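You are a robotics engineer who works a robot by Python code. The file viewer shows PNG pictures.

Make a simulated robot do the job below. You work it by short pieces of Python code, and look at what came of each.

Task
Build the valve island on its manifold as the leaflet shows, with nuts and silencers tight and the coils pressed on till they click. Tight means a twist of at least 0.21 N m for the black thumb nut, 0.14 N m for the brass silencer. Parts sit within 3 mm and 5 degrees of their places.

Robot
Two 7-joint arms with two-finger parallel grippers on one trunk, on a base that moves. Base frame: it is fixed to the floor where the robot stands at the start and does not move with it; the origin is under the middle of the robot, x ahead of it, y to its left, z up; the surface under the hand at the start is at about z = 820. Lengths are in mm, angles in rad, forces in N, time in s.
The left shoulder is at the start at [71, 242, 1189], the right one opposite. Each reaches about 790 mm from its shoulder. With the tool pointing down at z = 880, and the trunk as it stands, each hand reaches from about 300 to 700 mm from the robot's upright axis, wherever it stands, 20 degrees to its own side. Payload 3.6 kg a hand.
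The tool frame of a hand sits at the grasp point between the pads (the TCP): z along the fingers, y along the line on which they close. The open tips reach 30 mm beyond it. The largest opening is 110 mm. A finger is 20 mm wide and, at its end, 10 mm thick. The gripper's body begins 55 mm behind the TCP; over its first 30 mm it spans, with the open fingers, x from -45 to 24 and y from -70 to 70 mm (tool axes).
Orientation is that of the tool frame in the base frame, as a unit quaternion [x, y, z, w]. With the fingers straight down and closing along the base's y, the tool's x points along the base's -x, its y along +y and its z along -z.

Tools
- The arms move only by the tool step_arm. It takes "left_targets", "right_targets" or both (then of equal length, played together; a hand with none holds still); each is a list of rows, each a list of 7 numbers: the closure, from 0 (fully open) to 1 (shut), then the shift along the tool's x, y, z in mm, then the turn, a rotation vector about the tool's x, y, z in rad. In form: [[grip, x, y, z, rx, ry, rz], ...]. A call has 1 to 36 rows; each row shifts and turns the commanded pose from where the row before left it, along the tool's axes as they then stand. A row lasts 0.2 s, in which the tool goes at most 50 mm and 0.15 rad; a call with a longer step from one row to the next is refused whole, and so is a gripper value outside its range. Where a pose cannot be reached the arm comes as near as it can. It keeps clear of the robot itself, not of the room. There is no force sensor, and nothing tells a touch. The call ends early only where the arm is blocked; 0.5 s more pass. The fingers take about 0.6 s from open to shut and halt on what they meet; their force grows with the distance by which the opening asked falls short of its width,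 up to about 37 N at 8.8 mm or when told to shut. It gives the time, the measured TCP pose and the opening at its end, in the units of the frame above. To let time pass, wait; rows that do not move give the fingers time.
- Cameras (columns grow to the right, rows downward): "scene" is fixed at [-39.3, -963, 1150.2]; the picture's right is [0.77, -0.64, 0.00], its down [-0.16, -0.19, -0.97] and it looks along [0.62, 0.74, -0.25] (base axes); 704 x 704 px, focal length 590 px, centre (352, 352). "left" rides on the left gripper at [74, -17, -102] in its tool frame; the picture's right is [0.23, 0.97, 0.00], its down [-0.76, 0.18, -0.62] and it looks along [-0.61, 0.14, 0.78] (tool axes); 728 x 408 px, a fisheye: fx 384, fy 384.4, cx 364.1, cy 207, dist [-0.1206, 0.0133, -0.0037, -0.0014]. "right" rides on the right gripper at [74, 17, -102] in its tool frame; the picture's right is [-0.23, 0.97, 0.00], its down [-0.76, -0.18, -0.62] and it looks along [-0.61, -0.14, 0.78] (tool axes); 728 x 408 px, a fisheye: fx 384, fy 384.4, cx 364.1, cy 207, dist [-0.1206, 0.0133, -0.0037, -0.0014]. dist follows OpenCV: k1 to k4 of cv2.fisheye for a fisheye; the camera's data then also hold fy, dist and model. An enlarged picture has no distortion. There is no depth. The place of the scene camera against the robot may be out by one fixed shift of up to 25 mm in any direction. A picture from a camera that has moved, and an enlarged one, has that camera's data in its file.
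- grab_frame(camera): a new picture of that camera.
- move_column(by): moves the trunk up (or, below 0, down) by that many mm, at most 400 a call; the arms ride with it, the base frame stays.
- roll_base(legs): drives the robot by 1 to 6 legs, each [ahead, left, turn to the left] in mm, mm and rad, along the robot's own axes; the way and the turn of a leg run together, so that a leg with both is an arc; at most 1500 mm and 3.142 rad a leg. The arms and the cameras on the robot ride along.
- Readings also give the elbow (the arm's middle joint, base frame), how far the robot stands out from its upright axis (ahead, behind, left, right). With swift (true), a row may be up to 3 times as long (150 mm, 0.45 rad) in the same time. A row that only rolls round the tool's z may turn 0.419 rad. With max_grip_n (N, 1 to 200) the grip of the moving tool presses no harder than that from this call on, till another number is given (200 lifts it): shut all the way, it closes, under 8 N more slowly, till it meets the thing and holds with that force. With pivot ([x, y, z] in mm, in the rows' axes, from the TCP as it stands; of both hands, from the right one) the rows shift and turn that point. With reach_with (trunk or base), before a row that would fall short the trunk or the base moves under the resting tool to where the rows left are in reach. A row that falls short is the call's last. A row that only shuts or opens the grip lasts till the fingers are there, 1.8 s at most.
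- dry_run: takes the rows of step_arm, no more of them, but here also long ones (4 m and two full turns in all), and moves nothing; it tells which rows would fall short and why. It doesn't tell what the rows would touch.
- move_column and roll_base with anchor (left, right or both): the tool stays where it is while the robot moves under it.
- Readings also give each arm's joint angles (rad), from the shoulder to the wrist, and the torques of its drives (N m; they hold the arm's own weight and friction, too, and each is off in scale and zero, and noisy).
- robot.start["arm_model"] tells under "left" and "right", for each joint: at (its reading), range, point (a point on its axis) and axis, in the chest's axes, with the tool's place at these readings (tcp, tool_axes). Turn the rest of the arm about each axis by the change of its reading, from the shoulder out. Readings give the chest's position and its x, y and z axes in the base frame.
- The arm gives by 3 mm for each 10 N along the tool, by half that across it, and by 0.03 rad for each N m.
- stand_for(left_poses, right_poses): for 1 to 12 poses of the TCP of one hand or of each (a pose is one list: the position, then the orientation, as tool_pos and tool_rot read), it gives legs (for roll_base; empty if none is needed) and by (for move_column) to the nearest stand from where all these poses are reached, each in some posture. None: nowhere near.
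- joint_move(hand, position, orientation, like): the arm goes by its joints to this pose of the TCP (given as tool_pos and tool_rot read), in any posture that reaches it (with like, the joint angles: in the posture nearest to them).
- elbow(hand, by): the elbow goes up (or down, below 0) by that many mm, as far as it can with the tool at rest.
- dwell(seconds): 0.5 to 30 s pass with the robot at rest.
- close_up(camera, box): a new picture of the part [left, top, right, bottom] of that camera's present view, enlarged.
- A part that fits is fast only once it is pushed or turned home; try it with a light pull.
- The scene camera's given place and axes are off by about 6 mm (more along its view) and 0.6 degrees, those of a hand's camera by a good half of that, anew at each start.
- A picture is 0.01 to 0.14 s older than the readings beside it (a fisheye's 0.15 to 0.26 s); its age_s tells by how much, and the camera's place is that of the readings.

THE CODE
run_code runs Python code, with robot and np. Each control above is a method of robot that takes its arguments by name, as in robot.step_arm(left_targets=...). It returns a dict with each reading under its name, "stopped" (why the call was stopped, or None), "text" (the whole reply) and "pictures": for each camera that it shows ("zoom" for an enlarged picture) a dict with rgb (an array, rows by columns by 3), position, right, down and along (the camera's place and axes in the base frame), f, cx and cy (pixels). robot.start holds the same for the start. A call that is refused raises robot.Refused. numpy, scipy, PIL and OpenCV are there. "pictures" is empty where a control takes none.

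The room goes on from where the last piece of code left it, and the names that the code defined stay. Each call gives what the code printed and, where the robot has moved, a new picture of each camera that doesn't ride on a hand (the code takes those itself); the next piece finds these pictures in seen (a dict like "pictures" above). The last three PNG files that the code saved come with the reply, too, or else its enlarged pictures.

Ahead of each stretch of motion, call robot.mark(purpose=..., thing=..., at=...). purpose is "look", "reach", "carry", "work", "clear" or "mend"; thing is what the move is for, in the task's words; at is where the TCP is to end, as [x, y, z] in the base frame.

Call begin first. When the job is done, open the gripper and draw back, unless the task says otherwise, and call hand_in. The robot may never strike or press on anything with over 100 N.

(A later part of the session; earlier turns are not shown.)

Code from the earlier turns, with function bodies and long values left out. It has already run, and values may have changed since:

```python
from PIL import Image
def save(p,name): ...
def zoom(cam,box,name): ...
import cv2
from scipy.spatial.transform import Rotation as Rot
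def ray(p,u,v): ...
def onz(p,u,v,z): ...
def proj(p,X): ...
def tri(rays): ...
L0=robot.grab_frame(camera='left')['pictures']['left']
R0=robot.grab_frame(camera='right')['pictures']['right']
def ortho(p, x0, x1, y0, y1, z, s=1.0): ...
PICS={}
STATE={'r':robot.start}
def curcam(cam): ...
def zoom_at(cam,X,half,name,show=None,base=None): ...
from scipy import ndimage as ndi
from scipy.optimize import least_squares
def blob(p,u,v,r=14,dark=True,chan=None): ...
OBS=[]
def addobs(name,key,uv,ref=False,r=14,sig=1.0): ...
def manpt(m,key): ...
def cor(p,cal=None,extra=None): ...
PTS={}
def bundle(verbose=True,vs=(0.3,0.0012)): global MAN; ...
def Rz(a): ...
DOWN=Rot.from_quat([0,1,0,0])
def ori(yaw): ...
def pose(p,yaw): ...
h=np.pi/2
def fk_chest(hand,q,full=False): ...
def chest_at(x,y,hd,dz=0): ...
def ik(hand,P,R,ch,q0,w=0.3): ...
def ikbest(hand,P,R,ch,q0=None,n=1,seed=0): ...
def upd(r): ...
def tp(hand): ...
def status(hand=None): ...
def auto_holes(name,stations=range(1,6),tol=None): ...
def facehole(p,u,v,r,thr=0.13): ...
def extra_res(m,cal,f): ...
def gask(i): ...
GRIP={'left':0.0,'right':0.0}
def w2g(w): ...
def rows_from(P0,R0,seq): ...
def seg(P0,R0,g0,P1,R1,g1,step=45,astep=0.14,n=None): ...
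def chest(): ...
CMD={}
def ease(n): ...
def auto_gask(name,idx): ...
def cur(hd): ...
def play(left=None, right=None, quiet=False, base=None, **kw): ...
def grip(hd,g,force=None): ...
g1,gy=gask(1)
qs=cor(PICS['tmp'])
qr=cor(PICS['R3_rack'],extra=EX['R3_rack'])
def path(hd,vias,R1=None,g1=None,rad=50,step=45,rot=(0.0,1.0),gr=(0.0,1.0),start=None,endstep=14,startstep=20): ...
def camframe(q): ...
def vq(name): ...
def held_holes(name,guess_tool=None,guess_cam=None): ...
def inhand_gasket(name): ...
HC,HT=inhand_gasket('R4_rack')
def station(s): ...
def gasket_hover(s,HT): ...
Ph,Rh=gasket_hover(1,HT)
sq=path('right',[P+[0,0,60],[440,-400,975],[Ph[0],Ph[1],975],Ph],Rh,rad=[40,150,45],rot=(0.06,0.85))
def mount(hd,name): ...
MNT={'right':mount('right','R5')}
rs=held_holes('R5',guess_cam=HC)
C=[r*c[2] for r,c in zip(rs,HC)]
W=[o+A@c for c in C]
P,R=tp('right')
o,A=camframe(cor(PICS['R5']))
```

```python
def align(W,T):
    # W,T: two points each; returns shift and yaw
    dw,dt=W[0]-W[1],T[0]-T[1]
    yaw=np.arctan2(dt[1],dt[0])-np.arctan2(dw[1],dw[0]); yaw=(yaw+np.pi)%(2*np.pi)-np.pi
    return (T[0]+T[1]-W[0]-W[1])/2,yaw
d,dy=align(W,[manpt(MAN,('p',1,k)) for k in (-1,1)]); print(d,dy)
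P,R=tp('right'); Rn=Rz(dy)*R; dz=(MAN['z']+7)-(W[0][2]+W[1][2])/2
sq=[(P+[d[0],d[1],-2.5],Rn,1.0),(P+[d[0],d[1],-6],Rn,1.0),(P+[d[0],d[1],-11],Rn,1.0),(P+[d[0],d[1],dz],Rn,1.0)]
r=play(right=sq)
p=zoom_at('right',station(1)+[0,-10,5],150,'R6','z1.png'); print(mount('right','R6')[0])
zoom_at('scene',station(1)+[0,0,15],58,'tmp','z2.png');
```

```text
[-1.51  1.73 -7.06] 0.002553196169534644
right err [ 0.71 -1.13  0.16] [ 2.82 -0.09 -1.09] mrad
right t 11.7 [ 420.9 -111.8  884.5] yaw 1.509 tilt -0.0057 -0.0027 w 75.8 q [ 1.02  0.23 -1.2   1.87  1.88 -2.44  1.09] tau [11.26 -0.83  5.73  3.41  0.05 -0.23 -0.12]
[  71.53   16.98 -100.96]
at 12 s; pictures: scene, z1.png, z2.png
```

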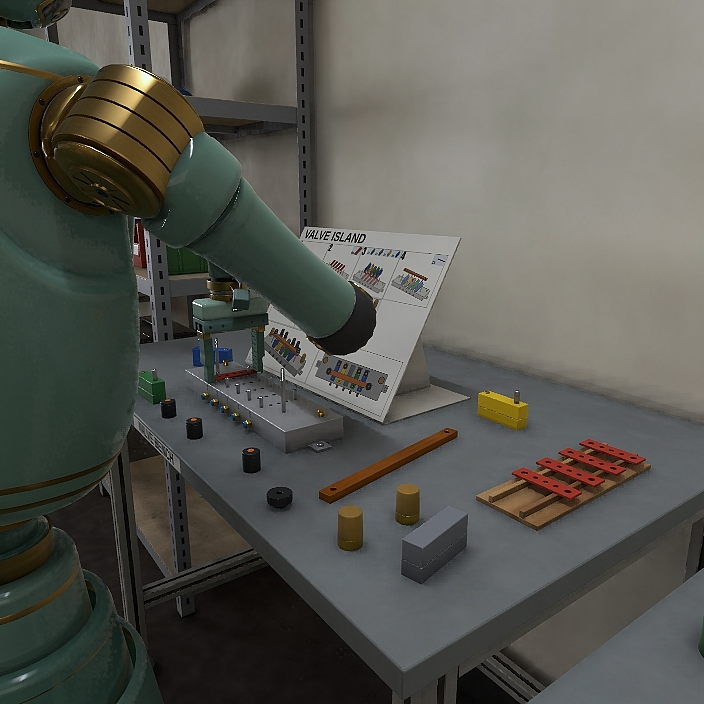

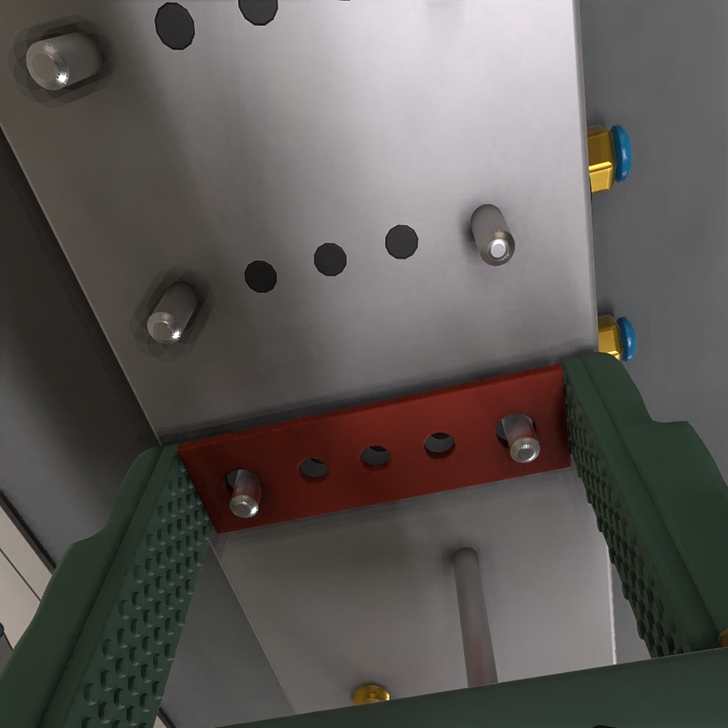

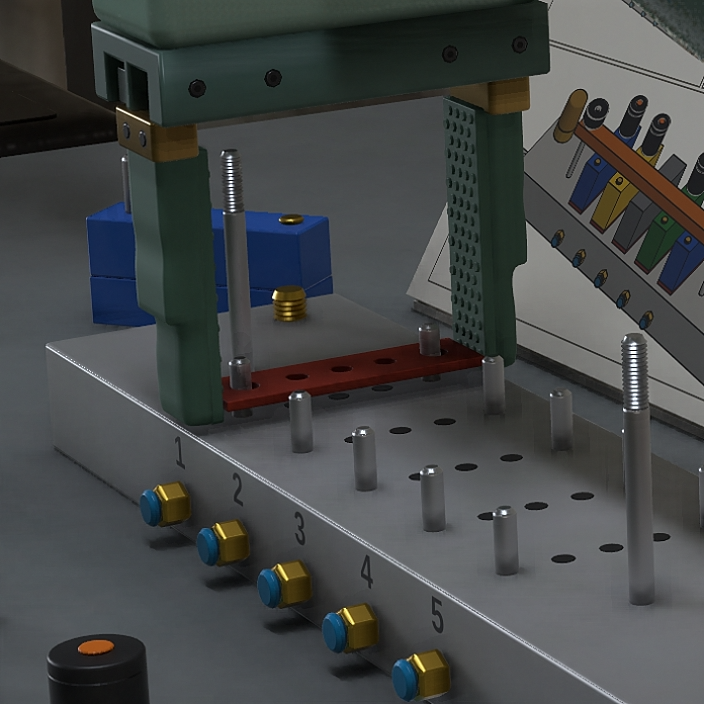

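```python
auto_holes('R6',[2,3]); addobs('R6',('p',2,-1),(498,249),sig=1.0);addobs('R6',('p',2,1),(164,330),sig=1.5);addobs('R6',('p',3,1),(44,66),sig=1.5)
addobs('R6',('p',1,-1),(526,452),sig=1.5);addobs('R6',('p',1,1),(243,507),sig=1.5)
addobs('S_n2',('n',-1),(318,368),sig=2.0);addobs('S_n2',('s',-1),(82,117),sig=1.5);addobs('S_n2',('p',5,1),(158,244),sig=1.5)
bundle(vs=(0.5,0.0015))
def fetch_gasket(i):
    g,gy=gask(i); P,R=tp('right')
    Pg=np.array([g[0],g[1]+0.5,g[2]+25.0])
    robot.mark(purpose='clear',thing='gasket %d'%(i-1),at=[float(P[0]),float(P[1]),960.])
    grip('right',w2g(90))
    robot.mark(purpose='reach',thing='gasket %d'%i,at=[float(t) for t in Pg])
    P,R=tp('right')
    vias=[[P[0],P[1],972],[450,-420,972],[Pg[0],Pg[1],930],Pg]
    sq=path('right',vias,ori(gy),w2g(90),rad=[35,150,35],rot=(0.12,0.85))
    t=robot.dry_run(right_targets=rows_from(P,R,sq))['text']
    if 'every row' not in t: print(t); return
    play(right=sq); print('elbow',STATE['r']['right_elbow'])
    zoom_at('right',g,130,'Rg%d'%i,'z1.png'); print(mount('right','Rg%d'%i)[0])
    zoom_at('scene',station(i-1),58,'tmp','z2.png')
    zoom_at('scene',g,60,'tmp','z3.png')
fetch_gasket(2)
```

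```text
R6 holes 3 of 3 median off px [2.88 1.03] px/mm 5.9
{'x': ((416.18), (0.53)), 'y': ((-185.02), (0.59)), 'z': ((852.64), (1.92)), 'yaw': ((-0.0637), (0.0022)), 'pitch': ((38.01), (0.03)), 'hs': ((13.0), (0.02)), 'ps': ((28.0), (0.06)), 'ph': ((15.58), (0.13)), 'so': ((112.11), (0.28)), 'sh': ((63.92), (0.24)), 'sx': ((-11.98), (0.21)), 'nx': ((22.05), (0.4)), 'ny': ((155.44), (0.62)), 'nh': ((8.78), (0.4))}
left [-0.22  0.43 -1.88] [1.25 1.2  3.83] sd [1.24 1.65 1.75] [3.15 2.71 2.32]
right [ 1.49 -2.73  0.11] [ 3.03 -0.16  6.49] sd [0.66 1.31 1.52] [1.76 1.69 2.08]
scene [ 5.25  2.5  14.51] [-0.9  -3.52 -0.76] sd [1.59 2.07 1.05] [1.1  2.24 1.17]
{'R0_man': 0.31, 'L0_man': 0.74, 'S_man': 0.42, 'R1_man': 0.55, 'L1_man': 0.1, 'S_rack': 0.1, 'R1_rack': 0.15, 'R0_rack': 0.13, 'R2_rack': 0.15, 'R3_rack': 0.23, 'R4_rack': 0.12, 'R5': 1.29, 'R6': 0.72, 'S_n2': 1.34}
right t 12.3 [ 421.3 -113.8  883.9] yaw 1.509 tilt -0.0057 -0.0027 w 89.6 q [ 1.01  0.23 -1.2   1.87  1.87 -2.43  1.09] tau [13.13 -2.23  5.95  3.67  0.11 -0.02 -0.07]
right err [0.38 0.8  3.24] [-4.    0.08 -1.88] mrad
right t 16.2 [ 522.1 -632.   865.6] yaw -0.040 tilt -0.0001 -0.0040 w 89.6 q [ 0.76  1.61 -1.08  1.74  1.88 -1.31  0.83] tau [ 5.78 11.56  7.55  0.32 -0.04  0.01 -0.09]
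elbow [277.1, -710.2, 1182.9]
[  73.87   17.45 -101.58]
at 16 s; pictures: scene, z1.png, z2.png, z3.png
```

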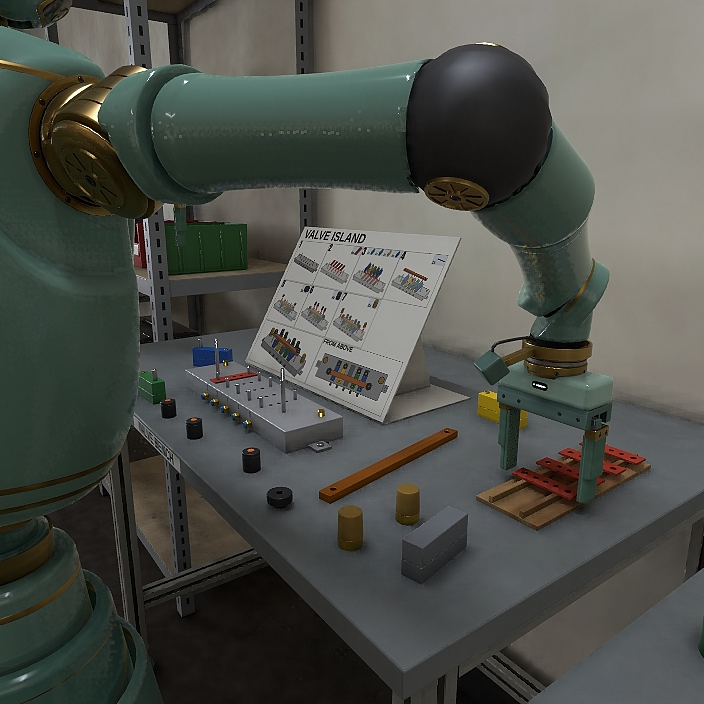

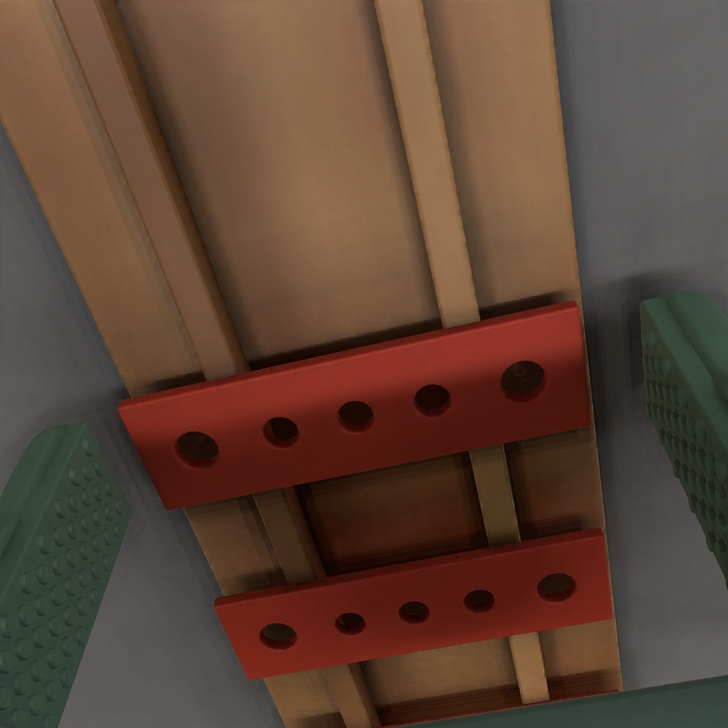

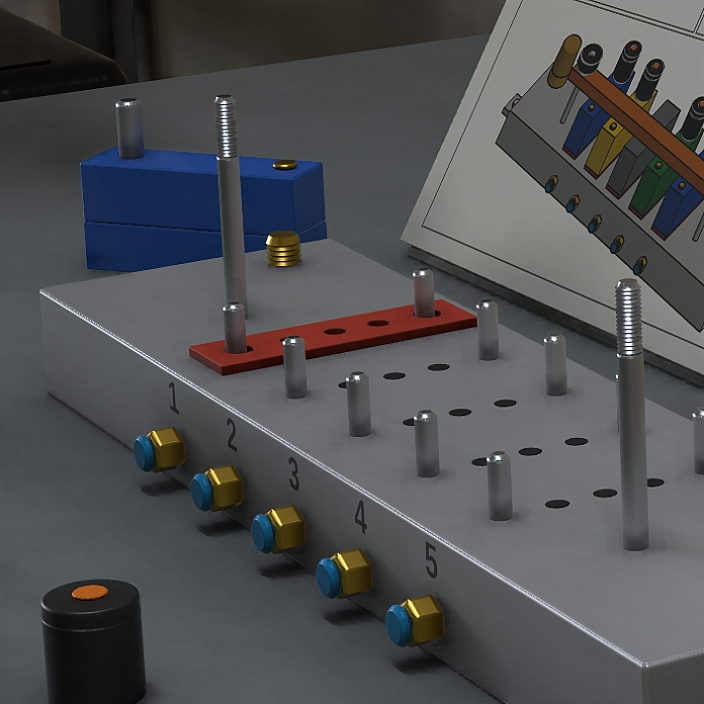

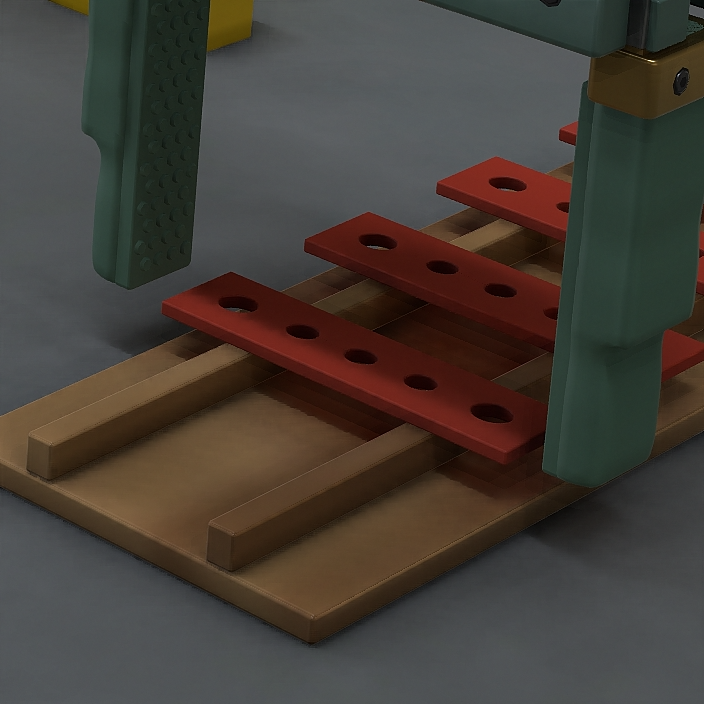

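```python
auto_gask('Rg2',[2,3]); bundle(False,vs=(0.5,0.0015))
# nominal mount
def nominal(hd):
    sg=1 if hd=='right' else -1
    return np.array([74,17*sg,-102.])
print(mount('right','Rg2')[1].round(4))
np.set_printoptions(precision=4); print(mount('right','Rg2')[1]); print(mount('left','L2_behind')[1]); np.set_printoptions(precision=2)
def camtool(name,ex=True):
    # tool pose from the camera's own data (+ view correction)
    p=PICS[name]; hd=p['cam']; q=cor(p,cal=np.zeros(6),extra=EX.get(p.get('view',name)) if ex else None); o,A=camframe(q)
    Rm=MROT[hd]; R=A@Rm.T
    return o-R@nominal(hd),Rot.from_matrix(R)
def mkrot(hd):
    t=nominal(hd); a=np.array([-t[0],-t[1],0.]); a/=np.linalg.norm(a); return a
A0=camframe(R0)[1]; U,_,Vt=np.linalg.svd(DOWN.inv().as_matrix()@A0); MR=U@Vt
A0=camframe(L0)[1]; U,_,Vt=np.linalg.svd(DOWN.inv().as_matrix()@A0); ML=U@Vt
np.set_printoptions(precision=4); print(MR,ML); np.set_printoptions(precision=2)
MROT={'right':MR,'left':ML}
for n in ['R2_rack','R3_rack','R4_rack','R5','R6','Rg2']:
    P,R=camtool(n,False); P2,R2=camtool(n); print(n,P,(R*DOWN.inv()).as_euler('ZYX')*1000,P2)
print(gask(2))
qs=cor(PICS['tmp']); qr=vq('Rg2'); P,R=camtool('Rg2')
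for a,b in [((130,289),(640,303)),((190,265),(645,412))]:
    X,e=tri([ray(qs,*a),ray(qr,*b)]); print(X,e,R.inv().apply(X-P))
```

```text
('f', 'g', 2, 1) [-0.67 -1.  ] 43.5
('f', 'g', 2, -1) [-1.44  0.93] 68.7
('f', 'g', 3, 1) [-0.41 -0.64] 32.0
('f', 'g', 3, -1) [-0.55 -0.57] 36.7
[[-0.23 -0.76 -0.61]
 [ 0.97 -0.18 -0.14]
 [-0.   -0.62  0.78]]
[[-0.228  -0.7625 -0.6055]
 [ 0.9737 -0.1789 -0.1415]
 [-0.0005 -0.6217  0.7832]]
[[ 0.2281 -0.762  -0.6061]
 [ 0.9737  0.1798  0.1404]
 [ 0.002  -0.6221  0.7829]]
[[-0.2263 -0.7618 -0.607 ]
 [ 0.9741 -0.1766 -0.1414]
 [ 0.0005 -0.6233  0.782 ]] [[ 0.2294 -0.7606 -0.6073]
 [ 0.9733  0.1799  0.1424]
 [ 0.0009 -0.6238  0.7816]]
R2_rack [ 477.94 -631.72  914.23] [-35.4    1.22   4.77] [ 478.   -631.33  914.32]
R3_rack [ 475.61 -633.03  860.63] [-39.58   1.26  -7.06] [ 475.01 -633.61  860.65]
R4_rack [ 476.02 -633.34  860.77] [-39.08   2.2   -7.59] [ 475.96 -633.61  860.92]
R5 [ 422.13 -111.03  900.44] [1505.52   -2.55   -3.15] [ 421.99 -110.86  899.61]
R6 [ 421.1  -109.45  883.4 ] [1507.93   -4.76   -2.53] [ 421.26 -109.73  884.33]
Rg2 [ 522.05 -631.54  865.03] [-41.85   1.58  -2.6 ] [ 522.79 -631.18  864.85]
(array([ 521.17, -633.57,  837.55]), np.float64(-0.03578218867464118))
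[ 515.01 -585.57  835.37] [np.float64(0.077318243961459), np.float64(0.07731824396134324)] [ 9.71 45.28 29.42]
[ 534.82 -586.3   834.87] [np.float64(0.5359139523395094), np.float64(0.5359139523396771)] [-10.12  45.41  29.9 ]
at 16 s; pictures: none, as the robot has not moved
```

```python
OBS[:]=[o for o in OBS if not(o[0]=='Rg2' and o[1][:3]==('f','g',2))]
Mn=(MR+np.diag([1,-1,1])@ML@np.diag([-1,1,1]))/2; U,_,Vt=np.linalg.svd(Mn); Mn=U@Vt
MROT={'right':Mn,'left':np.diag([1,-1,1])@Mn@np.diag([-1,1,1])}
def redhole(p,u,v,sc):
    # robust hole centre: fit an ellipse to the edge of the top face along radial lines
    im=cv2.GaussianBlur(np.asarray(p['rgb']).astype(np.float32),(0,0),0.7)
    c=np.array([u,v],float)
    for it in range(3):
        pts=[]
        for a in np.linspace(0,2*np.pi,72,endpoint=False):
            rr=np.arange(1.6*sc,5.6*sc,0.25); xs=c[0]-0.5+rr*np.cos(a); ys=c[1]-0.5+rr*np.sin(a)
            pr=np.stack([ndi.map_coordinates(im[...,k],[ys,xs],order=1,mode='nearest') for k in range(3)],1)
            g=np.linalg.norm(pr[4:]-pr[:-4],axis=1)/(pr[4:,0]+8)
            ok=np.nonzero(g>max(0.07,0.25*min(g.max(),0.5)))[0]
            if len(ok)==0: continue
            j=ok[-1]; lo=max(0,j-8); j=lo+np.argmax(g[lo:j+1])
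            pts.append([xs[j+2]+0.5,ys[j+2]+0.5])
        pts=np.array(pts,np.float32)
        keep=np.ones(len(pts),bool)
        for _ in range(5):
            (cx,cy),(a1,a2),an=cv2.fitEllipse(pts[keep]); t=np.radians(an)
            d=pts-[cx,cy]; e=np.hypot((d@[np.cos(t),np.sin(t)])/(a1/2),(d@[-np.sin(t),np.cos(t)])/(a2/2))-1
            keep=np.abs(e)<max(0.03,2*np.median(np.abs(e)))
        c=np.array([cx,cy])
    return c,(a1/sc,a2/sc),keep.sum()
def held_holes(name,guess_tool=None,guess_cam=None):
    p=PICS[name]; q=cor(p); o,A=camframe(q); out=[]
    for k in range(2):
        if guess_cam is None:
            P,R=camtool(name,False); X=P+R.apply(guess_tool[k])
        else: X=o+A@guess_cam[k]
        uv=proj(q,X)[0]; sc=p['f']/((X-o)@A[:,2])
        b=facehole(p,*uv,int(sc*7))[0]; b,ax,n=redhole(p,*b,sc)
        out.append(np.array([(b[0]-p['cx'])/p['f'],(b[1]-p['cy'])/p['f'],1.0])); print('  hole',b,'off mm',(b-uv)/sc,'axes',np.array(ax),n)
    return out
def auto_gask(name,idx):
    p=PICS[name]; q=cor(p)
    for i in idx:
        for k in (1,-1):
            key=('f','g',i,k); X=PTS[key]; uv=proj(q,X)[0]; sc=p['f']/((X-q['position'])@q['along'])
            o=facehole(p,*uv,int(sc*7))
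            if o is None: continue
            b,ax,n=redhole(p,*o[0],sc)
            ok=7.0<max(ax)<8.4 and n>35
            print('  ',key,(b-uv)/sc,np.array(ax),n,ok)
            if ok: OBS.append((name,key,b,max(1.0,0.15*sc)))
auto_gask('Rg2',[2]); bundle(False,vs=(0.5,0.0015))
def inhand_gasket(name):
    rs=held_holes(name,guess_tool=[[-0.5,28,25],[-0.5,-28,25]]); o,A=camframe(vq(name))
    C=[r*((gask(5)[0][2]-o[2])/(A@r)[2]) for r in rs]; d=np.linalg.norm(C[0]-C[1])
    C=[c*(56/d+1)/2 for c in C]
    P,R=camtool(name,False); o,A=camframe(cor(PICS[name])); T=[R.inv().apply(o+A@c-P) for c in C]
    print('spacing',d,'tool',T); return C,T
def grasp_gasket(i,name):
    g,gy=gask(i); Pc,Rc=camtool(name); d=np.array([g[0],g[1],g[2]+24.8])-Pc; print('to go',d)
    P,R=tp('right'); sq=[]
    if abs(d[2])>0.9 or abs(d[0])>3 or abs(d[1])>3: sq=[(P+d,R,GRIP['right'])]; P=P+d
    sq+=[(P,R,1.0)]
    play(right=sq,max_grip_n=15)
    zoom_at('right',g,130,'Rh%d'%i,'z3.png')
    if i<5: auto_gask('Rh%d'%i,[i+1])
    bundle(False,vs=(0.5,0.0015))
    return inhand_gasket('Rh%d'%i)
HC,HT=grasp_gasket(2,'Rg2')
```

```text
('f', 'g', 2, 1) [-0.28 -0.4 ] [6.47 7.44] 69 True
   ('f', 'g', 2, -1) [-0.18 -0.59] [5.98 7.66] 62 True
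to go [-1.04 -2.12 -3.08]
right err [ 0.44  0.02 -0.62] [ 0. -0. -2.] mrad
right t 17.4 [ 521.5 -634.1  861.9] yaw -0.042 tilt -0.0001 -0.0040 w 75.5 q [ 0.76  1.6  -1.09  1.73  1.88 -1.3   0.82] tau [ 5.78 10.56  7.08  0.01  0.06  0.07 -0.13]
   ('f', 'g', 3, 1) [-0.17  0.62] [5.31 7.42] 72 True
   ('f', 'g', 3, -1) [-0.06  0.56] [5.08 7.39] 68 True
  hole [524.76 391.18] off mm [-0.54  0.35] axes [6.43 7.61] 71
  hole [192.09 459.59] off mm [-0.61  0.31] axes [5.94 7.57] 57
spacing 55.74823482643044 tool [array([-0.27, 27.37, 24.18]), array([ -0.35, -28.5 ,  24.42])]
at 17 s; pictures: scene, z3.png
```

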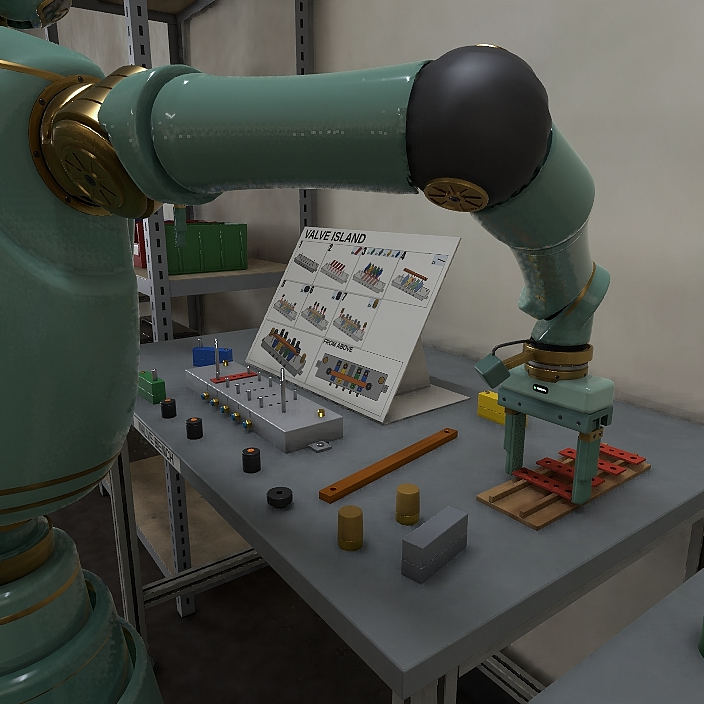

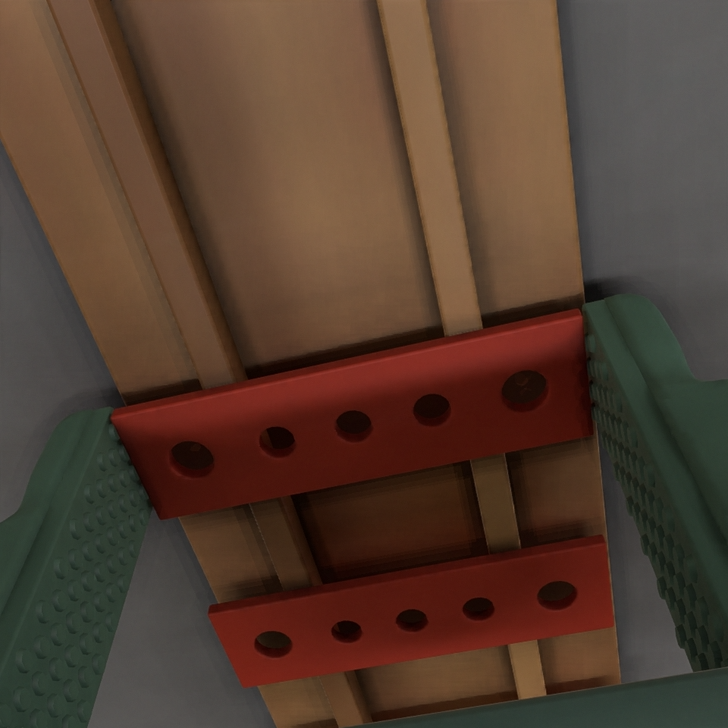

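```python
EST={}
def setest(name):
    hd=PICS[name]['cam']; P,R=camtool(name); EST[hd]=(STATE['r']['time'],P,R)
def tp_read(hand): 
    r=STATE['r']; return np.array(r[hand+'_tool_pos']),Rot.from_quat(r[hand+'_tool_rot'])
def tp(hand):
    e=EST.get(hand)
    if e and e[0]==STATE['r']['time']: return e[1].copy(),e[2]
    return tp_read(hand)
def chk(hd,sq):
    t=robot.dry_run(**{hd+'_targets':rows_from(*tp(hd),sq)})['text']
    if 'every row' not in t: raise RuntimeError(t)
def carry_gasket(s):
    Ph,Rh=gasket_hover(s,HT); P,R=tp('right')
    robot.mark(purpose='carry',thing='gasket %d'%s,at=[float(Ph[0]),float(Ph[1]),884.])
    sq=path('right',[P+[0,0,60],[450,-430,972],[Ph[0],Ph[1],972],Ph],Rh,rad=[40,150,40],rot=(0.06,0.85))
    chk('right',sq); play(right=sq); print('elbow',STATE['r']['right_elbow'])
    name='Rs%d'%s
    zoom_at('right',station(s)+[0,-10,15],165,name,'z1.png')
    return name
def auto_holes(name,stations=range(1,6),tol=0.8):
    p=PICS[name]; q=cor(p); H,W=p['rgb'].shape[:2]; got=[]
    for s in stations:
        for k in (-1,0,1):
            X=manpt(MAN,('h',s,k)); uv=proj(q,X)[0]
            sc=p['f']/((X-q['position'])@q['along']); r=int(sc*5)+1
            if not(r<uv[0]<W-r and r<uv[1]<H-r): continue
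            b=blob(p,*uv,r=r)
            if b is None or not np.isfinite(b).all(): continue
            b=blob(p,*b,r=r)
            if b is None or not np.isfinite(b).all(): continue
            im=p['rgb'][int(b[1])-2:int(b[1])+3,int(b[0])-2:int(b[0])+3].astype(float).mean((0,1))
            got.append((('h',s,k),b,(b-uv)/sc,sc,im))
    if not got: print(name,'no holes');return
    med=np.median([g[2] for g in got],0); n=0
    for key,b,e,sc,im in got:
        if np.linalg.norm(e-med)<tol and im.max()<90 and im.max()-im.min()<15:
            OBS.append((name,key,b,max(0.5,0.15*sc))); n+=1
    print(name,'holes',n,'of',len(got),'median off mm',med)
def overlay(name,pts,out='z1.png',q=None):
    im=np.ascontiguousarray(PICS[name]['rgb']).astype(np.uint8).copy(); q=q or vq(name)
    for uv in proj(q,np.array(pts)):
        if np.abs(uv).max()<2000: cv2.drawMarker(im,(int(round(uv[0]-0.5)),int(round(uv[1]-0.5))),(0,255,0),cv2.MARKER_CROSS,7,1)
    Image.fromarray(im).save(out)
def manpts(): return [manpt(MAN,(t,s,k)) for s in range(1,6) for t,k in [('h',-1),('h',0),('h',1),('p',-1),('p',1)]]+[manpt(MAN,(t,k)) for t in ('s','sb','n') for k in (1,-1)]
def measure_gasket(s,name):
    bundle(False,vs=(0.5,0.0015)); setest(name)
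    rs=held_holes(name,guess_cam=HC); o,A=camframe(vq(name)); W=[o+A@(r*c[2]) for r,c in zip(rs,HC)]
    d,dy=align(W,[manpt(MAN,('p',s,k)) for k in (-1,1)]); print('shift',d,'yaw',dy,'EX',EX[name][:3])
    overlay(name,manpts()+W); return W,d,dy
setest('Rh2'); name=carry_gasket(2); auto_holes(name,[3,4]); W,d,dy=measure_gasket(2,name)
```

```text
right err [-1.09  0.3   0.01] [ 4.1  -4.38  1.94] mrad
right t 21.1 [ 417.5 -147.2  900.5] yaw 1.509 tilt -0.0044 -0.0041 w 75.5 q [ 1.08  0.35 -1.23  2.01  1.96 -2.4   1.14] tau [12.26 -0.8   6.98  3.8   0.    0.08 -0.18]
elbow [435.2, -427.2, 1015.0]
Rs2 holes 5 of 5 median off mm [-0.25 -1.21]
  hole [521.42 424.75] off mm [0.07 0.02] axes [6.42 7.59] 57
  hole [281.9  473.63] off mm [-0.13 -0.02] axes [6.09 7.82] 55
shift [ 2.19 -2.68 -8.82] yaw -0.0027265829400824337 EX [0.08 0.61 0.16]
at 21 s; pictures: scene, z1.png
```

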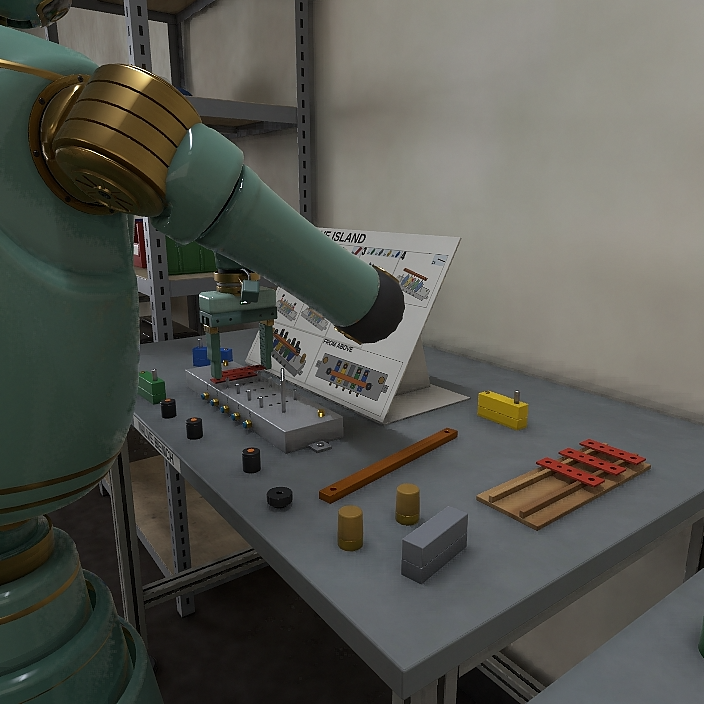

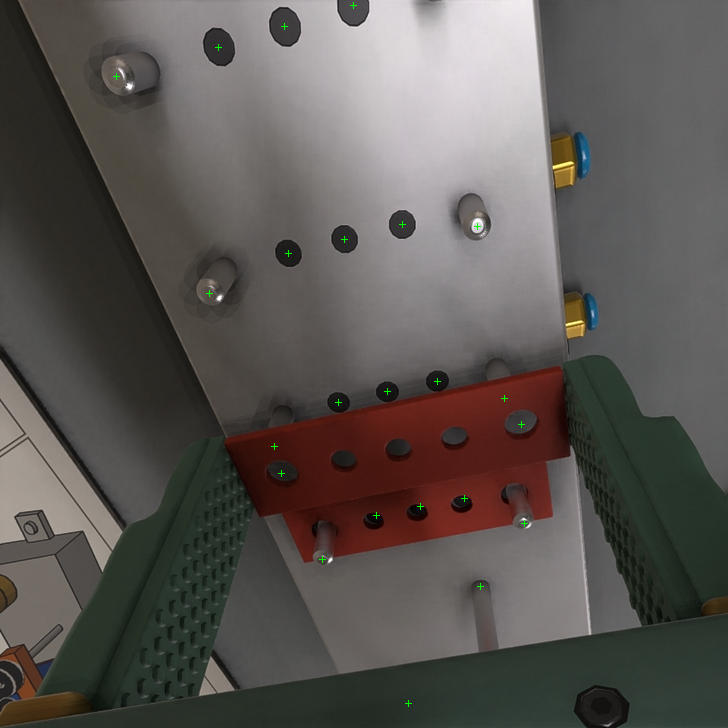

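```python
def lower_gasket(s,W,d,dy,vis):
    k=0
    while np.hypot(*d[:2])>1.2 and k<2:
        k+=1
        P,R=tp('right'); Rn=Rz(dy)*R; dz=min(0,d[2]+3+1.5)
        play(right=[(P+[d[0],d[1],dz*0.6],Rn,1.0),(P+[d[0],d[1],dz],Rn,1.0)])
        name='Rs%d_%d'%(s,k); zoom_at('right',station(s)+[0,-10,15],165,name); vis(name)
        W,d,dy=measure_gasket(s,name)
    if np.hypot(*d[:2])>1.6: print('not aligned'); return
    P,R=tp('right'); Rn=Rz(dy)*R; zt=(W[0][2]+W[1][2])/2
    dz=max(MAN['z']+30.8-P[2],MAN['z']+3.5-zt)
    play(right=[(P+[d[0],d[1],dz*t],Rn,1.0) for t in (0.2,0.55,1.0)])
    zoom_at('right',station(s)+[0,-10,5],165,'tmp','z2.png')
lower_gasket(2,W,d,dy,lambda n:auto_holes(n,[3,4]))
```

```text
right err [ 0.51 -2.73 -0.01] [-0.1   0.06  2.05] mrad
right t 22.0 [ 418.4 -150.6  896.9] yaw 1.509 tilt -0.0029 -0.0027 w 75.5 q [ 1.06  0.36 -1.23  2.02  1.94 -2.4   1.12] tau [12.95 -0.27  6.63  3.49  0.05  0.   -0.09]
Rs2_1 holes 5 of 5 median off mm [0.01 0.27]
  hole [502.2  412.76] off mm [0.02 0.  ] axes [6.34 7.49] 65
  hole [261.36 461.99] off mm [-0.3  0. ] axes [6.07 8.13] 52
shift [ 0.01  1.41 -4.31] yaw -0.0019400363664212605 EX [-0.03 -0.11 -0.14]
right err [ 0.69 -1.63  0.12] [-1.1  -2.01  2.23] mrad
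right t 22.4 [ 418.5 -149.4  896.9] yaw 1.509 tilt -0.0015 -0.0042 w 75.5 q [ 1.06  0.36 -1.23  2.01  1.94 -2.4   1.12] tau [12.11 -1.05  6.81  3.56  0.05  0.06 -0.16]
Rs2_2 holes 5 of 5 median off mm [0.06 1.02]
  hole [502.2  415.68] off mm [ 0.02 -0.03] axes [6.28 7.52] 62
  hole [261.75 464.78] off mm [-0.21 -0.07] axes [5.9  7.86] 55
shift [ 0.1   1.   -3.92] yaw -0.003166583252161459 EX [-0.19 -0.61 -0.1 ]
right err [ 0.6  -0.7  -1.22] [ 4.41  1.41 -7.93] mrad
right t 23.5 [ 418.5 -148.2  882.2] yaw 1.499 tilt -0.0043 -0.0013 w 75.5 q [ 1.02  0.35 -1.23  1.99  1.88 -2.38  1.09] tau [11.64 -1.53  6.94  3.36 -0.05  0.05 -0.22]
at 23 s; pictures: scene, z1.png, z2.png
```

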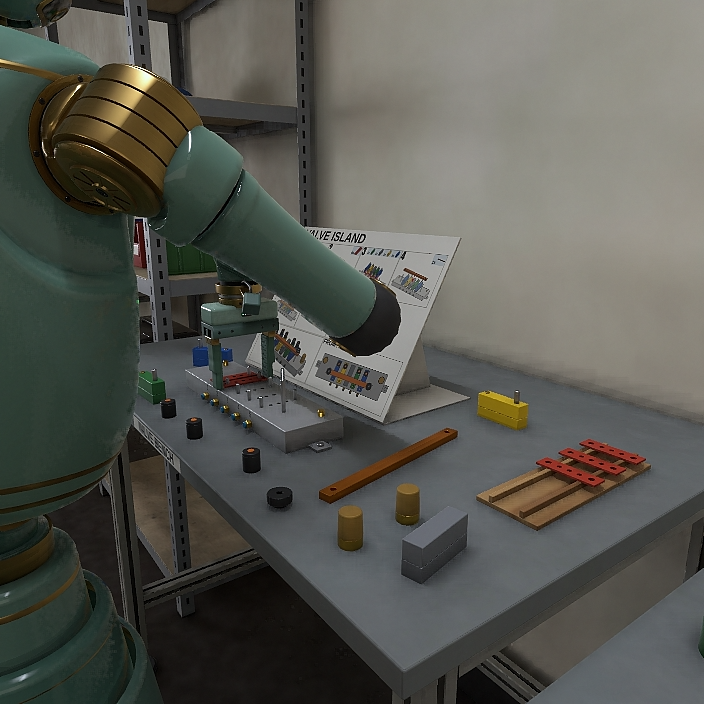

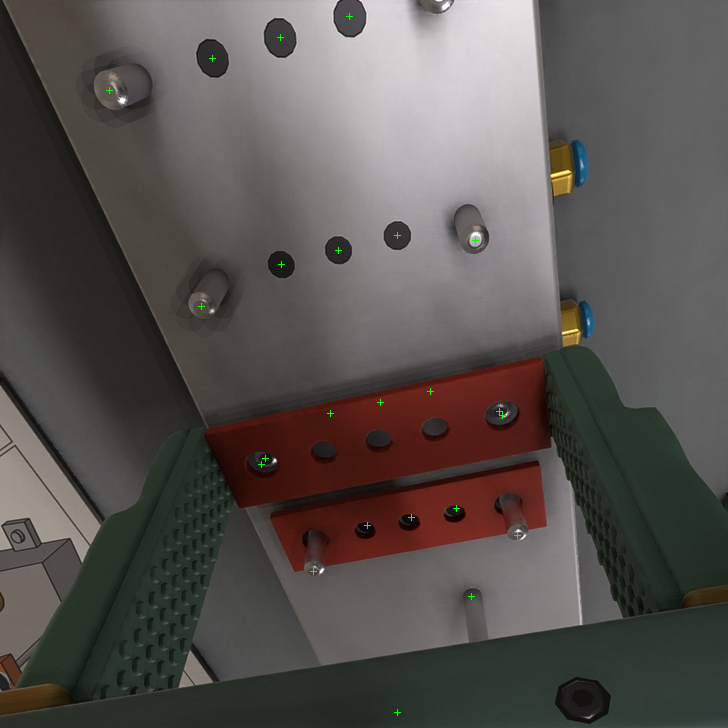

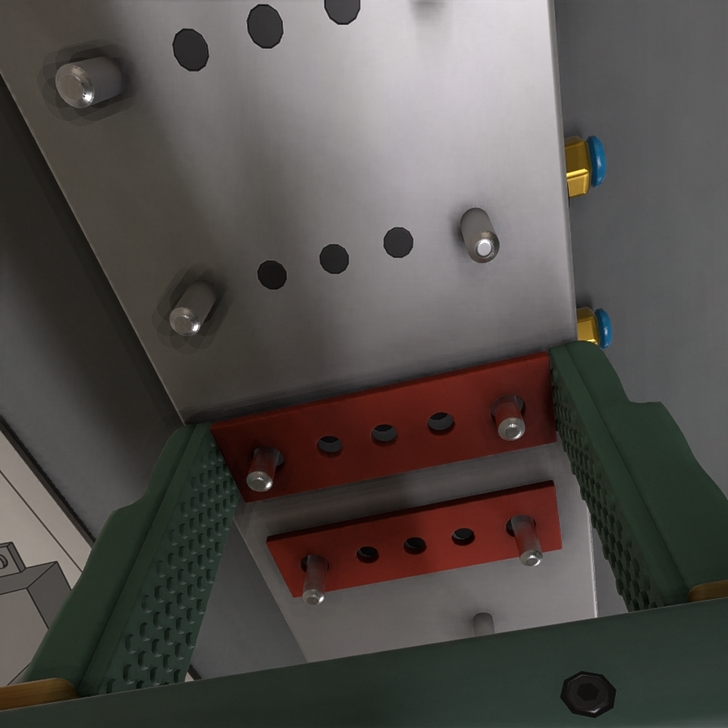

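```python
LOG={'left':[],'right':[]}
def rowsT(rows):
    P=np.zeros(3);R=Rot.identity()
    for r in rows: P=P+R.apply(r[1:4]); R=R*Rot.from_rotvec(r[4:7])
    return P,R
def step(**kw):
    pre={hd:tp(hd) for hd in ('left','right')}
    r=upd(robot.step_arm(**kw))
    for hd in ('left','right'):
        rows=kw.get(hd+'_targets')
        if rows is None: continue
        if not LOG[hd]: LOG[hd].append(dict(T=(np.zeros(3),Rot.identity()),M=pre[hd],free=True,t=None))
        P,R=LOG[hd][-1]['T']; dP,dR=rowsT(rows)
        LOG[hd].append(dict(T=(P+R.apply(dP),R*dR),M=tp_read(hd),free=True,t=r['time']))
        if r.get('stopped'): LOG[hd].clear()
    return r
def setest(name):
    hd=PICS[name]['cam']; P,R=camtool(name); EST[hd]=(STATE['r']['time'],P,R)
    if LOG[hd] and LOG[hd][-1]['t']==STATE['r']['time']: LOG[hd][-1]['M']=(P,R); LOG[hd][-1]['vis']=True
def fitcmd(hd,n=12,verbose=False):
    L=[e for e in LOG[hd] if e['free']][-n:]
    if len(L)<2: return None
    Pl,Rl=LOG[hd][-1]['T']; P0,R0=LOG[hd][-1]['M']
    def errs(x):
        Pc=P0+x[:3]; Rc=Rot.from_rotvec(x[3:])*R0; out=[]
        for e in L:
            P=Pc+Rc.apply(Rl.inv().apply(e['T'][0]-Pl)); R=Rc*Rl.inv()*e['T'][1]
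            out.append(np.r_[e['M'][0]-P,(e['M'][1]*R.inv()).as_rotvec()*1000])
        return np.array(out)
    w=np.array([[1/(0.8 if e.get('vis') else 1.2)]*3+[1/4.]*3 for e in L])
    s=least_squares(lambda x:(errs(x)*w).ravel(),np.zeros(6),x_scale=[1,1,1,.003,.003,.003])
    if verbose: print(np.c_[errs(s.x),[e['M'][0] for e in L]])
    return P0+s.x[:3],Rot.from_rotvec(s.x[3:])*R0
def play(left=None,right=None,quiet=False,base=None,**kw):
    a={}
    n=max(len(left or []),len(right or []))
    for hd,sq in (('left',left),('right',right)):
        if sq:
            sq=list(sq)+[sq[-1]]*(n-len(sq))
            P,R=(base or {}).get(hd) or tp(hd)
            a[hd+'_targets']=rows_from(P,R,sq)
    r=step(**a,**kw)
    for hd,sq in (('left',left),('right',right)):
        if sq:
            CMD[hd]=(np.array(sq[-1][0]),sq[-1][1]); GRIP[hd]=sq[-1][2]
            P,R=tp(hd)
            if not quiet:
                print(hd,'err',P-CMD[hd][0],(R*CMD[hd][1].inv()).as_rotvec()*1000,'mrad'); status(hd)
    return r
def grip(hd,g,force=None):
    kw={} if force is None else dict(max_grip_n=force)
    r=step(**{hd+'_targets':[[float(g),0,0,0,0,0,0]]},**kw); GRIP[hd]=g; status(hd); return r
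def fetch_gasket(i,dz=-1.0,usefit=False):
    g,gy=gask(i); P,R=tp('right')
    Pg=np.array([g[0],g[1],g[2]+24.8+dz])
    robot.mark(purpose='clear',thing='gasket %d'%(i-1),at=[float(P[0]),float(P[1]),960.])
    grip('right',w2g(90))
    robot.mark(purpose='reach',thing='gasket %d'%i,at=[float(t) for t in Pg])
    b=fitcmd('right') if usefit else tp('right')
    P,R=b
    vias=[[P[0],P[1],972],[470,-440,972],[Pg[0],Pg[1],930],Pg]
    sq=path('right',vias,ori(gy),w2g(90),rad=[35,150,35],rot=(0.12,0.85),start=(P,R,GRIP['right']))
    chk('right',sq)
    play(right=sq,base={'right':b}); print('elbow',STATE['r']['right_elbow'])
    name='Rg%d'%i
    zoom_at('right',g,130,name,'z1.png'); auto_gask(name,[j for j in (i,i+1) if j<6]); bundle(False,vs=(0.5,0.0015)); setest(name)
    print('tool',tp('right')[0],'want',np.array([g[0],g[1],g[2]+24.8]))
    zoom_at('scene',station(i-1),58,'tmp','z2.png')
fetch_gasket(3,dz=-1.5)
```

```text
right t 24.0 [ 418.6 -147.8  882.2] yaw 1.499 tilt -0.0028 0.0001 w 89.6 q [ 1.02  0.35 -1.22  1.99  1.88 -2.38  1.08] tau [12.4  -0.74  6.71  3.67 -0.04 -0.07 -0.13]
right err [ 0.13 -1.83  1.14] [ 2.   -0.04  1.99] mrad
right t 27.9 [ 567.7 -637.1  861.8] yaw -0.036 tilt 0.0000 0.0020 w 89.6 q [ 0.79  1.46 -0.99  1.54  1.91 -1.46  0.78] tau [ 7.4  11.04  7.66  0.51 -0.02  0.08 -0.07]
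elbow [302.8, -695.8, 1150.0]
   ('f', 'g', 3, 1) [ 0.73 -1.34] [6.4  7.62] 64 True
   ('f', 'g', 3, -1) [ 0.6  -1.26] [5.96 7.61] 63 True
   ('f', 'g', 4, 1) [ 0.89 -1.18] [5.3  7.53] 69 True
   ('f', 'g', 4, -1) [ 0.67 -0.98] [5.17 7.44] 67 True
tool [ 566.67 -635.61  862.81] want [ 567.57 -635.27  862.16]
at 28 s; pictures: scene, z1.png, z2.png
```

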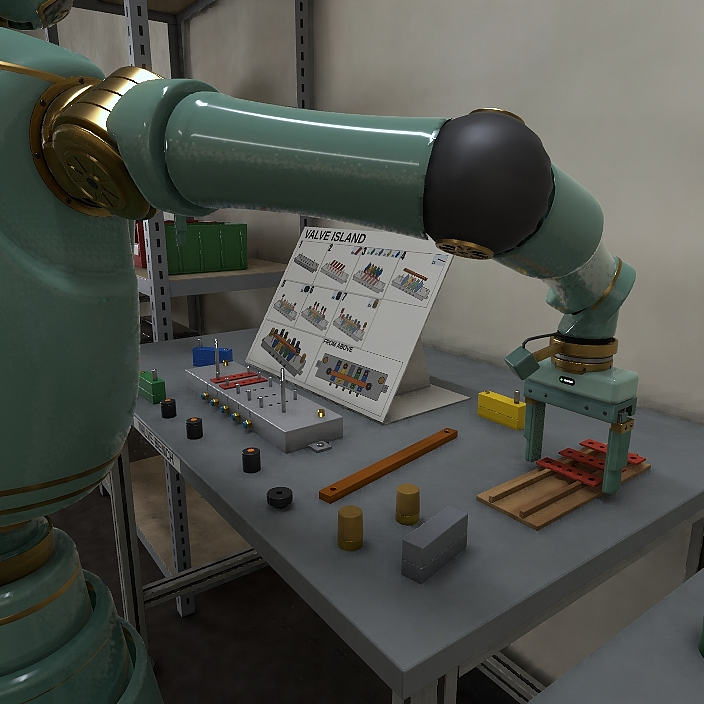

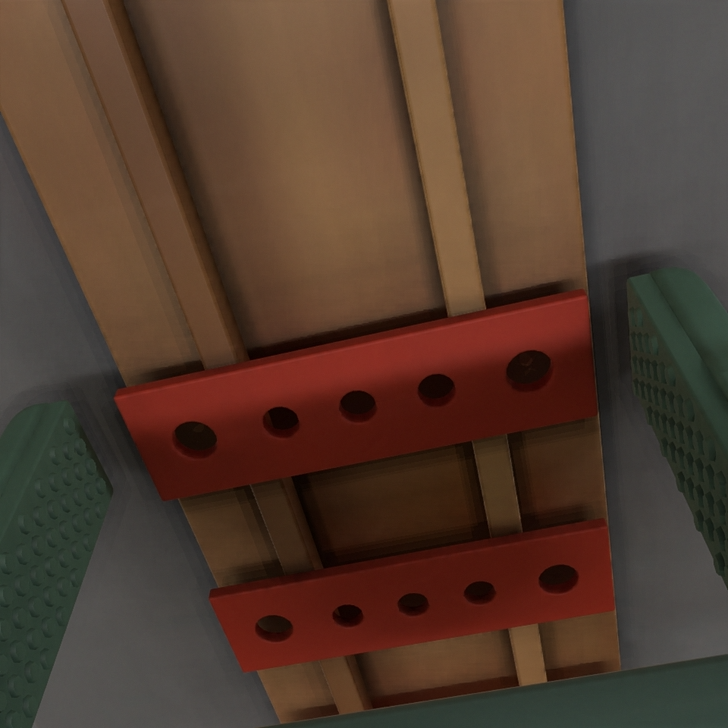

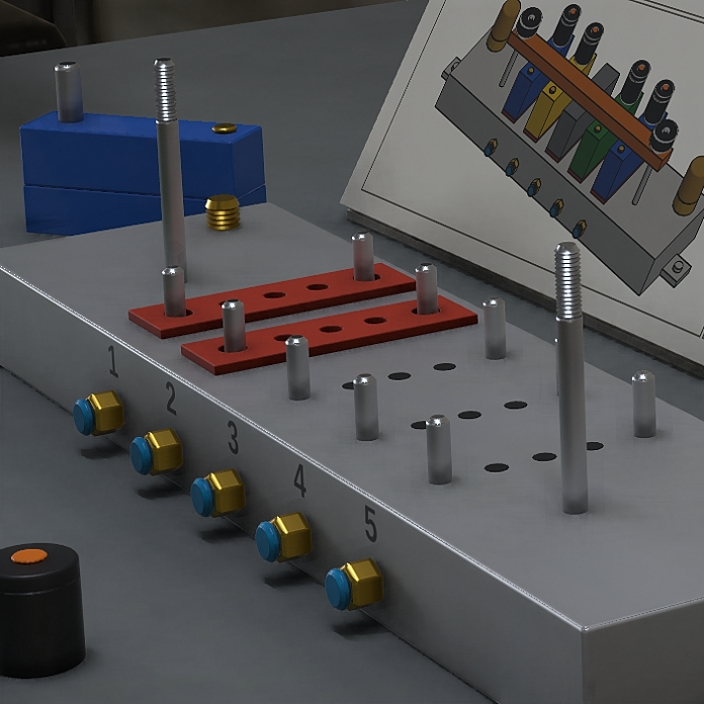

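```python
HC,HT=grasp_gasket(3,'Rg3'); setest('Rh3')
print(fitcmd('right',verbose=True)[0])
def gasket_hover(s,HT):
    R=ori(MAN['yaw']+h); c=(HT[0]+HT[1])/2
    return station(s)+[0,0,MAN['ph']+3.5+3]-R.apply(c),R
def carry_gasket(s):
    Ph,Rh=gasket_hover(s,HT); b=fitcmd('right'); P,R=b
    robot.mark(purpose='carry',thing='gasket %d'%s,at=[float(Ph[0]),float(Ph[1]),884.])
    sq=path('right',[P+[0,0,60],[470,-440,972],[Ph[0],Ph[1],972],Ph],Rh,rad=[40,150,40],rot=(0.06,0.85),start=(P,R,1.0),endstep=8)
    chk('right',sq); play(right=sq,base={'right':b}); print('elbow',STATE['r']['right_elbow'])
    name='Rs%d'%s
    zoom_at('right',station(s)+[0,-10,15],165,name,'z1.png')
    return name
name=carry_gasket(3); auto_holes(name,[4,5]); W,d,dy=measure_gasket(3,name)
print(fitcmd('right',verbose=True)[0])
```

```text
to go [ 0.82  0.73 -0.63]
right err [ 0.53 -0.79 -0.71] [ 1.77  0.58 -0.67] mrad
right t 29.0 [ 567.2 -636.4  862.1] yaw -0.036 tilt 0.0000 0.0020 w 75.8 q [ 0.79  1.46 -0.99  1.54  1.91 -1.46  0.79] tau [ 7.47 11.54  7.76  0.38  0.1  -0.03 -0.16]
   ('f', 'g', 4, 1) [-0.5   0.86] [5.32 7.52] 69 True
   ('f', 'g', 4, -1) [-0.78  0.88] [5.16 7.4 ] 65 True
  hole [511.53 388.09] off mm [-0.53  0.37] axes [6.36 7.62] 67
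  hole [178.58 456.84] off mm [-0.53  0.36] axes [6.12 7.64] 51
spacing 56.37116816880046 tool [array([-0.95, 27.44, 25.25]), array([ -0.91, -28.74,  25.2 ])]
[[   0.52   -0.2    -0.91    3.19   -0.86    0.34  418.5  -148.2   882.2 ]
 [   0.62    0.2    -0.91    1.83    0.6     0.34  418.6  -147.8   882.2 ]
 [  -0.14   -0.06    0.26    2.06   -0.02    3.    566.67 -635.61  862.81]
 [  -0.37    0.06    0.55    2.8     3.03    2.51  566.43 -635.5   863.1 ]]
[ 566.8  -635.56  862.55]
right err [ 0.26  0.67 -0.74] [1.55 4.2  3.22] mrad
right t 32.7 [ 415.7 -185.3  899.2] yaw 1.510 tilt -0.0013 0.0043 w 75.8 q [ 1.07  0.48 -1.23  2.12  1.96 -2.35  1.09] tau [12.15 -0.03  6.48  3.42  0.1  -0.03 -0.11]
elbow [435.1, -467.5, 1023.9]
Rs3 holes 5 of 5 median off mm [1.71 0.05]
  hole [515.52 421.7 ] off mm [ 0.03 -0.02] axes [6.54 7.58] 55
  hole [275.95 470.72] off mm [-0.15 -0.09] axes [6.16 8.01] 49
shift [ 0.28 -0.64 -6.81] yaw -0.002076612423970392 EX [ 1.33 -0.23 -0.45]
[[   0.75   -0.35   -1.16    3.04   -2.01   -0.17  418.5  -148.2   882.2 ]
 [   0.85    0.05   -1.16    1.68   -0.54   -0.17  418.6  -147.8   882.2 ]
 [  -0.13   -0.28    0.26    1.91   -1.16    2.49  566.67 -635.61  862.81]
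 [  -0.36   -0.17    0.55    2.65    1.89    2.    566.43 -635.5   863.1 ]
 [  -0.22    0.59    0.23    1.17    4.63    3.79  415.03 -185.24  900.42]]
[ 415.25 -185.83  900.19]
at 33 s; pictures: scene, z3.png, z1.png
```

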